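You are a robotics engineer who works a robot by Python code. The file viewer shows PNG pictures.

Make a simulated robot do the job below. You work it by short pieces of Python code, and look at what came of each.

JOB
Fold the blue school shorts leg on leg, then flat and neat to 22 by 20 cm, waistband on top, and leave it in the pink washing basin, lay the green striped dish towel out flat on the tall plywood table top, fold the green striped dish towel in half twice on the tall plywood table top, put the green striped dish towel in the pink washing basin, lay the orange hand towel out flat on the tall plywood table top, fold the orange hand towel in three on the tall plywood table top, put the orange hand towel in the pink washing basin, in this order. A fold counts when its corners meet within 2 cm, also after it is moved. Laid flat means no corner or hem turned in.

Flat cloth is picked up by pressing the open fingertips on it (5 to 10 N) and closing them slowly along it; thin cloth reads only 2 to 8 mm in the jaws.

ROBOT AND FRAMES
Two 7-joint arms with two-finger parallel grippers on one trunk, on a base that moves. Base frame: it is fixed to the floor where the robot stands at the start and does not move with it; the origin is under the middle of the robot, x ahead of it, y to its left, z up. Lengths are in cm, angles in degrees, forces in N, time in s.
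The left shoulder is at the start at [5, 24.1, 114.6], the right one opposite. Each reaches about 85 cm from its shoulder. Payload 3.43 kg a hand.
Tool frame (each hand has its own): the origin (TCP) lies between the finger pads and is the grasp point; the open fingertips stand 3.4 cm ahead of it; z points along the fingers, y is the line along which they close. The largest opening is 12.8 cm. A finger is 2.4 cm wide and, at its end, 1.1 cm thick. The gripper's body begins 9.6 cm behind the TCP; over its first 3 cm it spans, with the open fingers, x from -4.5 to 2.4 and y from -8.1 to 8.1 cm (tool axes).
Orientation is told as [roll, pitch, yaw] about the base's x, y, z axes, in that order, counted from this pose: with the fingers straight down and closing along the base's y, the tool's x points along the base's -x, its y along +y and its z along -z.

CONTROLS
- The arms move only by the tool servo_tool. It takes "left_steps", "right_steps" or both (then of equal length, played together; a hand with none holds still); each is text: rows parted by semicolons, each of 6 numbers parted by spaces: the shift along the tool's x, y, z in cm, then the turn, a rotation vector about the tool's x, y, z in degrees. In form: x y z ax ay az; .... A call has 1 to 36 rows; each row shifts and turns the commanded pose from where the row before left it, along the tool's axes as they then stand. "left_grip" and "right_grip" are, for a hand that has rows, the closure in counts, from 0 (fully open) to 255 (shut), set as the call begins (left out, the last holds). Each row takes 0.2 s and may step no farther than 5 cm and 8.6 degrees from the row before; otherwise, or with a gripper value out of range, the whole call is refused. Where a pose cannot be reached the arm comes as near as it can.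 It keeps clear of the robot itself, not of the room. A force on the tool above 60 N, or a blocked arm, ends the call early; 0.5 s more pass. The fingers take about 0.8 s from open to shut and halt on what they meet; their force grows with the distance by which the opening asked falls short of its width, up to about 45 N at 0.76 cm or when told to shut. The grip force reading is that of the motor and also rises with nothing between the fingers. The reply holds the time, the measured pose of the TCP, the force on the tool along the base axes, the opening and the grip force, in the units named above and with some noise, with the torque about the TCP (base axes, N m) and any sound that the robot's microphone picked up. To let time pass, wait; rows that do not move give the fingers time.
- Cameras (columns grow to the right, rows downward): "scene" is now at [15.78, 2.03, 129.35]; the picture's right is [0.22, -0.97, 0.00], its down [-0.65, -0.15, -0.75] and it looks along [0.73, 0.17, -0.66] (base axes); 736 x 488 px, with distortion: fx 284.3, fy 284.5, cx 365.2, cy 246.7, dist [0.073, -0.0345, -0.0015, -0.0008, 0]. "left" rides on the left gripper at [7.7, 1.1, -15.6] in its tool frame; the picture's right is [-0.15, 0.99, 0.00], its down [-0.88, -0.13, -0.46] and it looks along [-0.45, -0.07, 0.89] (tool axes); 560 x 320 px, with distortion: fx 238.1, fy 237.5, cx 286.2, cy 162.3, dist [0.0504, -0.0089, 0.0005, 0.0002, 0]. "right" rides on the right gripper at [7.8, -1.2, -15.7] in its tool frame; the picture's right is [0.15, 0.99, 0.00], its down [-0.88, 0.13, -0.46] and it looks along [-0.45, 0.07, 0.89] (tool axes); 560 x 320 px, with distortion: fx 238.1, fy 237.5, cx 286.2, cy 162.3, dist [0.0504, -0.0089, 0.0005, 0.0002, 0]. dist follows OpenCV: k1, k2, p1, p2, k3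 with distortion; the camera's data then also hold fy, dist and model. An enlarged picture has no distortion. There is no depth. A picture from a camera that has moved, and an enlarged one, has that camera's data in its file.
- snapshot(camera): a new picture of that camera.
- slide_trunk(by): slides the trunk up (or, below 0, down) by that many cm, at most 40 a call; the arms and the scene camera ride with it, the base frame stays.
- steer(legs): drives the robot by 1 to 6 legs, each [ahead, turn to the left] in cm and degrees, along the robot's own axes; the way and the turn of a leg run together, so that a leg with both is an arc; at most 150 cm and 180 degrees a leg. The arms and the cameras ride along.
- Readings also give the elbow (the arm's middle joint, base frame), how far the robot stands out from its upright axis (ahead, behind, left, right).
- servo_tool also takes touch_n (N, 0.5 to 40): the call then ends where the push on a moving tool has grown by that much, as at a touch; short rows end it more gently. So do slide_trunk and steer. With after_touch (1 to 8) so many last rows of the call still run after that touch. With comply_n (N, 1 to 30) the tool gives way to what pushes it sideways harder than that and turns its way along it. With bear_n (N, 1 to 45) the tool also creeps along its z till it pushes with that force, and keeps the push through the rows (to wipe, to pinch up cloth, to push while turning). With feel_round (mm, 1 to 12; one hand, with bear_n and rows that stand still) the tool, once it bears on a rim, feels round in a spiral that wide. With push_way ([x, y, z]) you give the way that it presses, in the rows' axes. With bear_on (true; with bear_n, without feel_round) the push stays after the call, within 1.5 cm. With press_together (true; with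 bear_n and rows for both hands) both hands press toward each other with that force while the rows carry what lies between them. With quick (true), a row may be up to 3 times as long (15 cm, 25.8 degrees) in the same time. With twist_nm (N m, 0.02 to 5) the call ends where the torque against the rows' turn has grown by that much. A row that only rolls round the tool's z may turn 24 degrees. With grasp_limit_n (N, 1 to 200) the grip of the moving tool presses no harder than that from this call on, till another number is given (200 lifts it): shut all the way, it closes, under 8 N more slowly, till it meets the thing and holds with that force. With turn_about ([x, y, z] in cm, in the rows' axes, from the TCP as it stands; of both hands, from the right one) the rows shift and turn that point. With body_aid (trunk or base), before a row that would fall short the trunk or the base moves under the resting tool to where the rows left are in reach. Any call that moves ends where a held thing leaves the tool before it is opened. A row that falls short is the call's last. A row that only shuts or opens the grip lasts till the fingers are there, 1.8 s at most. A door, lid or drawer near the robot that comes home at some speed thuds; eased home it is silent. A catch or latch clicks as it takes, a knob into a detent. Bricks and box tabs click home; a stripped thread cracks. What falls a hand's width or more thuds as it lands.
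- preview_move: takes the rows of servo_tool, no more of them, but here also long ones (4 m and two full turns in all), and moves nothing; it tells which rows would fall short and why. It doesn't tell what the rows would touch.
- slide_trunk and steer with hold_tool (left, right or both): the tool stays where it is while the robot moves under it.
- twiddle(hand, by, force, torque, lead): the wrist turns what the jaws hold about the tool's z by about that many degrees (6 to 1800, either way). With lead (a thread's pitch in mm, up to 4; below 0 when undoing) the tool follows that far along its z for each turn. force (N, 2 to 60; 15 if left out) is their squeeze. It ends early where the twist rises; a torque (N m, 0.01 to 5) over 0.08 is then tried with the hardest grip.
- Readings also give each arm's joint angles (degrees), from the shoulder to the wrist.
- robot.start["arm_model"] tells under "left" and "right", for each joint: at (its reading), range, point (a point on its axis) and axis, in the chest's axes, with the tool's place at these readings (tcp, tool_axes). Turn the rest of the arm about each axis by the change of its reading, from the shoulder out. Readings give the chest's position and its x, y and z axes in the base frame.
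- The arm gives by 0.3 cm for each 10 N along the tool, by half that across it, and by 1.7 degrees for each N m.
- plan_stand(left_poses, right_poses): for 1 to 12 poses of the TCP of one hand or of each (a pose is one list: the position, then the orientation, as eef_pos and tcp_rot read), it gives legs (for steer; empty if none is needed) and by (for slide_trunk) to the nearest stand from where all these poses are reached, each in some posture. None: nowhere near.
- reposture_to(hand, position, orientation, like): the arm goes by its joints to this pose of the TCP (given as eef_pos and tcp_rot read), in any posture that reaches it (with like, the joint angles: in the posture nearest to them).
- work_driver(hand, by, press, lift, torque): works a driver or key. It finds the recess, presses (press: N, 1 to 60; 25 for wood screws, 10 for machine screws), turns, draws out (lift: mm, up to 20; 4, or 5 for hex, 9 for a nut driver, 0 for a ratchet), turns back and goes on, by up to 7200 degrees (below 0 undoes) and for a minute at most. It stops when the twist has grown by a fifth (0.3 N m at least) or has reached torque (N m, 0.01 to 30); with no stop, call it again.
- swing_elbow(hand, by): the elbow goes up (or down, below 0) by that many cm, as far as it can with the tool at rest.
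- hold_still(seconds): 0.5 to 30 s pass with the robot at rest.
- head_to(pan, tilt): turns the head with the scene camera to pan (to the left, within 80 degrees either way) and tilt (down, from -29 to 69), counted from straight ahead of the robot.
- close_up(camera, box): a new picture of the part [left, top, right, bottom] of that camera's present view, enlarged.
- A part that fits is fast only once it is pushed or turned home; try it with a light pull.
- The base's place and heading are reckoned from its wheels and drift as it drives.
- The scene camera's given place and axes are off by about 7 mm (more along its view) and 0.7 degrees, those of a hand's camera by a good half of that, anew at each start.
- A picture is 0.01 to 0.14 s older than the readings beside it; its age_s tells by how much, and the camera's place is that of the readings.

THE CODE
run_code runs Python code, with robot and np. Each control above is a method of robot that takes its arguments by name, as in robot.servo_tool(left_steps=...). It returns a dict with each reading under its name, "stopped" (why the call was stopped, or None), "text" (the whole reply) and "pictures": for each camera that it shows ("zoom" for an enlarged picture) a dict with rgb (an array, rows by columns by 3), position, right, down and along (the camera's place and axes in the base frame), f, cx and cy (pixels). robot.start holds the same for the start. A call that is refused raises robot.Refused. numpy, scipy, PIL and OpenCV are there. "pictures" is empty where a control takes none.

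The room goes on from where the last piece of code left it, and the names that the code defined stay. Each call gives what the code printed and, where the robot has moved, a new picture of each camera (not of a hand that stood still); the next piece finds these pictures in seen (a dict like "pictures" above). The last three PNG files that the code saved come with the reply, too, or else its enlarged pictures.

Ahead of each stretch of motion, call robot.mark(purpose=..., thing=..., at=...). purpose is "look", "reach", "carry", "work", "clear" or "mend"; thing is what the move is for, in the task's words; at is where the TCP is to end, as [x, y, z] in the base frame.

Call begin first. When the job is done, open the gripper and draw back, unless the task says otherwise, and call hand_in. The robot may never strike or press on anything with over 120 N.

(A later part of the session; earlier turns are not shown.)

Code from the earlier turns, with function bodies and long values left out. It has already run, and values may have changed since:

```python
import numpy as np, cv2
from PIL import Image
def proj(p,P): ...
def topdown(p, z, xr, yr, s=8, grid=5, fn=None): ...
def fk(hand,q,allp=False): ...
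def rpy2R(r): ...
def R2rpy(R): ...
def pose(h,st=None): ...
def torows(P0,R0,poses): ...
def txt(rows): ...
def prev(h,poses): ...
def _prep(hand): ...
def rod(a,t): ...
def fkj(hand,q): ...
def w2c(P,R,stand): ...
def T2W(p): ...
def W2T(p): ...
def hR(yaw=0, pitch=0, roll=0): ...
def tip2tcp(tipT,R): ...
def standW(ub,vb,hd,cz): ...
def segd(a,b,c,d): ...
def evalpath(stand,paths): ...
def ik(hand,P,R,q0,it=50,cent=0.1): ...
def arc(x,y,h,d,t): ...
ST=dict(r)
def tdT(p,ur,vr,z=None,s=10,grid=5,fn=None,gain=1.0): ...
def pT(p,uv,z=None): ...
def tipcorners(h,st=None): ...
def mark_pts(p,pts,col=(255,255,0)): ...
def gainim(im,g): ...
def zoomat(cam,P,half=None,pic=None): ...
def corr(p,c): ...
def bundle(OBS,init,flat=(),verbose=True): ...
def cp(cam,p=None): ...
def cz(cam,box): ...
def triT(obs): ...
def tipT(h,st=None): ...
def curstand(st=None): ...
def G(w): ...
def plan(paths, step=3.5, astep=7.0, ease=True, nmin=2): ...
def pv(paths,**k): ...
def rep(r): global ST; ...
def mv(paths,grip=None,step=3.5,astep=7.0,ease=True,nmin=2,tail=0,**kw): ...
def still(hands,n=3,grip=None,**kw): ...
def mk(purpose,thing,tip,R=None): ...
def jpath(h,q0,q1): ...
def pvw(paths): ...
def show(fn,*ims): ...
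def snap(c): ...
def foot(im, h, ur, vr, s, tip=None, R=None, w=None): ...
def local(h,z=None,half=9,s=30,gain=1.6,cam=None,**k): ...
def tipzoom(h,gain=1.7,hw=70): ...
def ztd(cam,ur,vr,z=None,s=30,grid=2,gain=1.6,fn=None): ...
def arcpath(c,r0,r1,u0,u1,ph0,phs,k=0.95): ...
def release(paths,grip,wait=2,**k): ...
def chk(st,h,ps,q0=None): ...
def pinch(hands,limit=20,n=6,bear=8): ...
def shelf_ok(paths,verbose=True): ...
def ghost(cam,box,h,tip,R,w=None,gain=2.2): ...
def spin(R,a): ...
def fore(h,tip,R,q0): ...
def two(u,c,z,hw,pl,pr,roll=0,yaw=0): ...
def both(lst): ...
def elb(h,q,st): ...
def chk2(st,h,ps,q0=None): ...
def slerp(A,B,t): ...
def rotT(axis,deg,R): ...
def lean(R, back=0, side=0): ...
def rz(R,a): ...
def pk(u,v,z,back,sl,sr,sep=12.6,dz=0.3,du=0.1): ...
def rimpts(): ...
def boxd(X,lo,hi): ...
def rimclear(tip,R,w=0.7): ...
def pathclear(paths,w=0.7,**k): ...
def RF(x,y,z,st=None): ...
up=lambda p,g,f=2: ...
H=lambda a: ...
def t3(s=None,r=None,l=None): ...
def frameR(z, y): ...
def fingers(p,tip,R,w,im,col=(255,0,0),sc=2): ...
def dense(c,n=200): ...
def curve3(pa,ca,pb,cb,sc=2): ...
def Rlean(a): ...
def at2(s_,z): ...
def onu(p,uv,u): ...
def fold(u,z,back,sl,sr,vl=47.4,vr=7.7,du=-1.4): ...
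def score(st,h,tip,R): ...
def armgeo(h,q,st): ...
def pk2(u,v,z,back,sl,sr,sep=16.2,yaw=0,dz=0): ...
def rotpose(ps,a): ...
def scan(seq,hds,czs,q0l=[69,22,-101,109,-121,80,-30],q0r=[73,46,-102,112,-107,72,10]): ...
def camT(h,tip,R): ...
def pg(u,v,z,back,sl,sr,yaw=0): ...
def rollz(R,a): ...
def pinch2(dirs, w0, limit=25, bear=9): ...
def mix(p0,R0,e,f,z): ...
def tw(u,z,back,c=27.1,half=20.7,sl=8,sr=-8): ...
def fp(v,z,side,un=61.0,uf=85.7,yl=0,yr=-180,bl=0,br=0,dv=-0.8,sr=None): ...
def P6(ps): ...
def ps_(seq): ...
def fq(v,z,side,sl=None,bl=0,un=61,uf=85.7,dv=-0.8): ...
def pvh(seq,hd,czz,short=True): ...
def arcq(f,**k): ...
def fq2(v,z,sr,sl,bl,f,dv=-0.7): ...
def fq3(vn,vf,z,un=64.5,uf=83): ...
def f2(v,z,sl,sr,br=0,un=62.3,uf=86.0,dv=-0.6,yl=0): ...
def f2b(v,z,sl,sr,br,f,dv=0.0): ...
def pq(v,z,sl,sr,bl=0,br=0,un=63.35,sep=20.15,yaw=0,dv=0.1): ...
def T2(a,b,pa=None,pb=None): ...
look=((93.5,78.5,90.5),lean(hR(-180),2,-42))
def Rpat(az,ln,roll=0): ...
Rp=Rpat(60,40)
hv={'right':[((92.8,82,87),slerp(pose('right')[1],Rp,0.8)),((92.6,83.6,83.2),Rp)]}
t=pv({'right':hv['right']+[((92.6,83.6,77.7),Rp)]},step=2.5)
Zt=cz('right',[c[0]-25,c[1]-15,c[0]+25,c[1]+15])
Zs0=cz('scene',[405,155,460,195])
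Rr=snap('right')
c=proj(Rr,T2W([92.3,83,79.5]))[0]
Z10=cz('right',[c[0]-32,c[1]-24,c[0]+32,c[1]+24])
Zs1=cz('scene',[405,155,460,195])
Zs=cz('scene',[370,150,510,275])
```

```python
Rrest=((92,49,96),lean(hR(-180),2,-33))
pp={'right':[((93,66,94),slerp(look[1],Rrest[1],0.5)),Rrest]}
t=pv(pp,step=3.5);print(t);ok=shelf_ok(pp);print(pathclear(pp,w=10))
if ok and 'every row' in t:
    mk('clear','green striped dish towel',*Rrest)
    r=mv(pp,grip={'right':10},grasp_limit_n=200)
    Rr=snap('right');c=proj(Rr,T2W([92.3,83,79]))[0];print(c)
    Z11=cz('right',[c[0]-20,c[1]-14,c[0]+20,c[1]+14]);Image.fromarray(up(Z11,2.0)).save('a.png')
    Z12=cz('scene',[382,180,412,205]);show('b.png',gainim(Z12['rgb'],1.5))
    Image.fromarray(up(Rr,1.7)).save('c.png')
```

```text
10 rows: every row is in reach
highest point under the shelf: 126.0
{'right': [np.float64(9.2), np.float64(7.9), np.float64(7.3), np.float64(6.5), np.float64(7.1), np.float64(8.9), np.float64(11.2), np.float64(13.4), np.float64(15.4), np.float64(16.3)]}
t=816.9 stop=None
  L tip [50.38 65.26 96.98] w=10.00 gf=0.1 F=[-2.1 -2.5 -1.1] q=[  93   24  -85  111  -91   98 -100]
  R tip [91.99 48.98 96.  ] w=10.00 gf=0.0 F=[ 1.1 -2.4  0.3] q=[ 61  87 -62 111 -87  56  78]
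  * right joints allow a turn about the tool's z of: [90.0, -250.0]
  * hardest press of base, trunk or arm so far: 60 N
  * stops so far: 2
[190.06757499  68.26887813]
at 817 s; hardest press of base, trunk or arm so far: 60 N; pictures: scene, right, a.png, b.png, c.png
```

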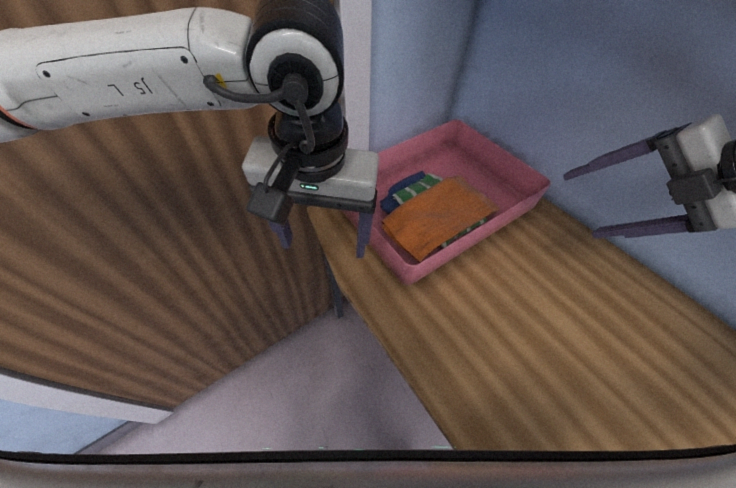

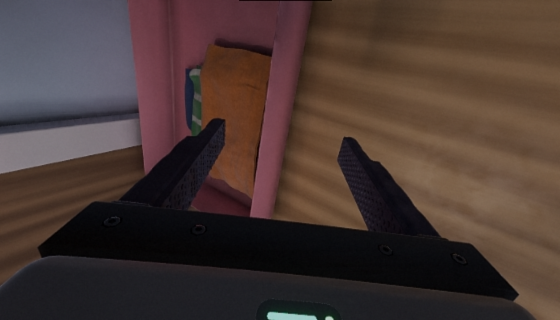

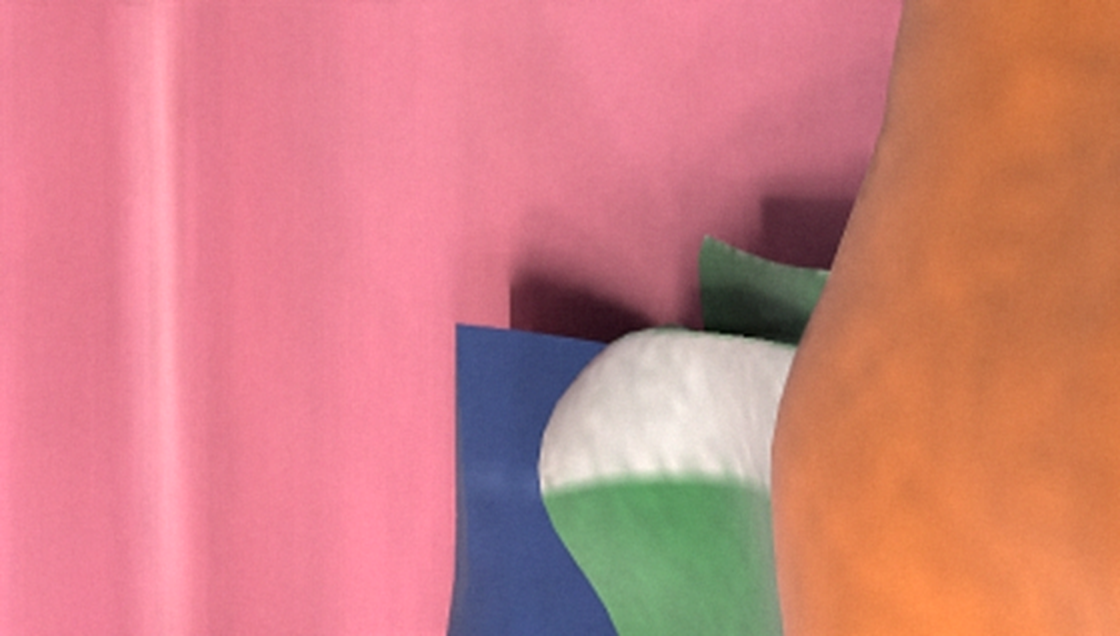

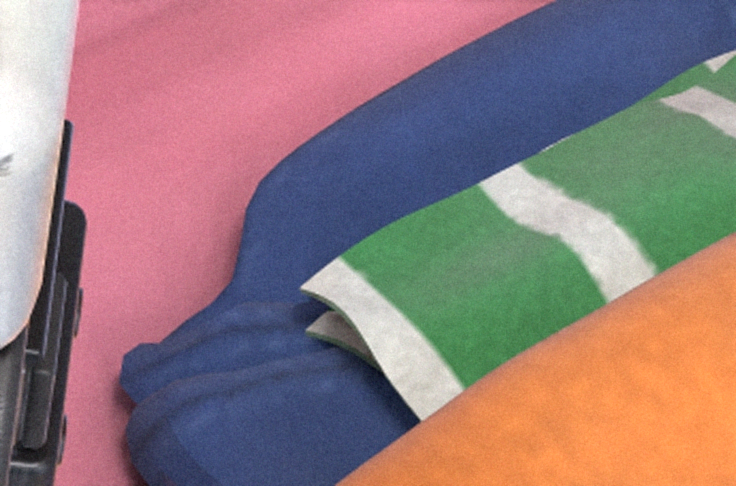

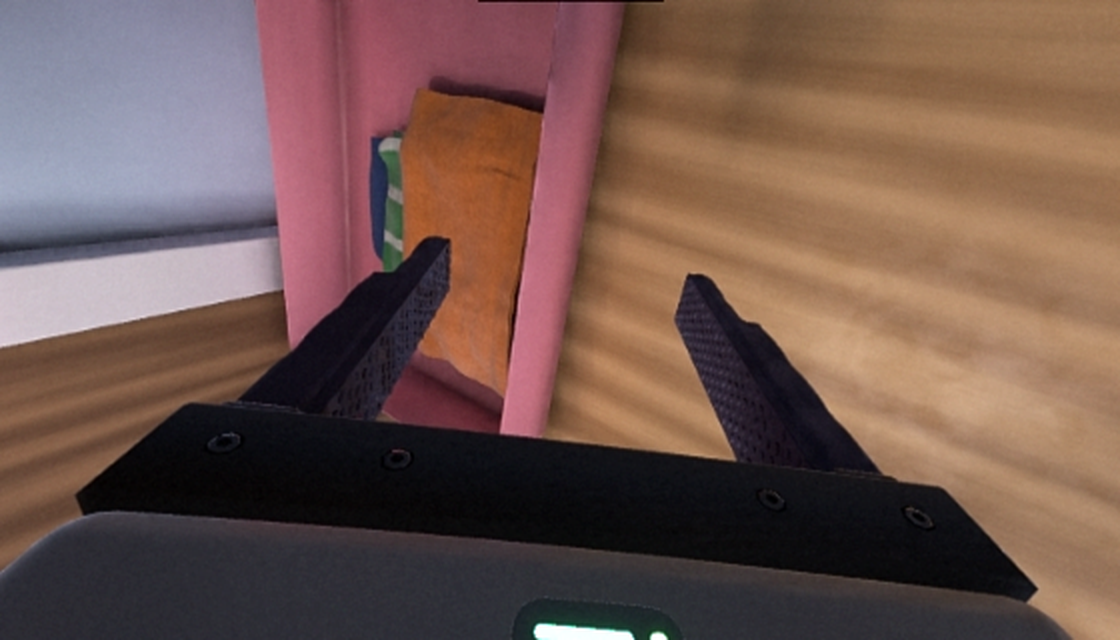

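```python
lo=triT([(Z10,np.array((707,237))/2),(Z11,np.array((706,236))/2)]);print('lower',lo)
for b in ((660,328),(685,329),(705,331)):
    q=triT([(Z10,np.array((672,310))/2),(Z11,np.array(b)/2)]);print(b,q,np.linalg.norm(q[0]-lo[0]).round(2))
print('shorts',triT([(Z10,np.array((428,267))/2),(Z11,np.array((457,324))/2)]))
S=snap('scene'); print('basin corners',pT(S,(549,181),83.7),pT(S,(412,270),83.7)); print(ST['text'][-120:])
```

```text
lower (array([93.14, 82.79, 77.6 ]), array([0., 0.]))
(660, 328) (array([92.4 , 82.68, 78.16]), array([0.05, 0.05])) 0.93
(685, 329) (array([92.31, 82.96, 77.69]), array([0., 0.])) 0.85
(705, 331) (array([92.23, 83.19, 77.3 ]), array([0.03, 0.03])) 1.04
shorts (array([91.76, 86.26, 77.6 ]), array([0., 0.]))
basin corners [[108.98  60.55  83.7 ]] [[65.34 59.55 83.7 ]]
424, 0.0], [0.0, 0.0, 1.0]]
head pan, tilt: [0.0, 56.0]
hardest press of base, trunk or arm so far: 60 N
stops so far: 2
at 817 s; hardest press of base, trunk or arm so far: 60 N; pictures: none, as the robot has not moved
```

Request:
hand_in()

```text
Handed in.
```

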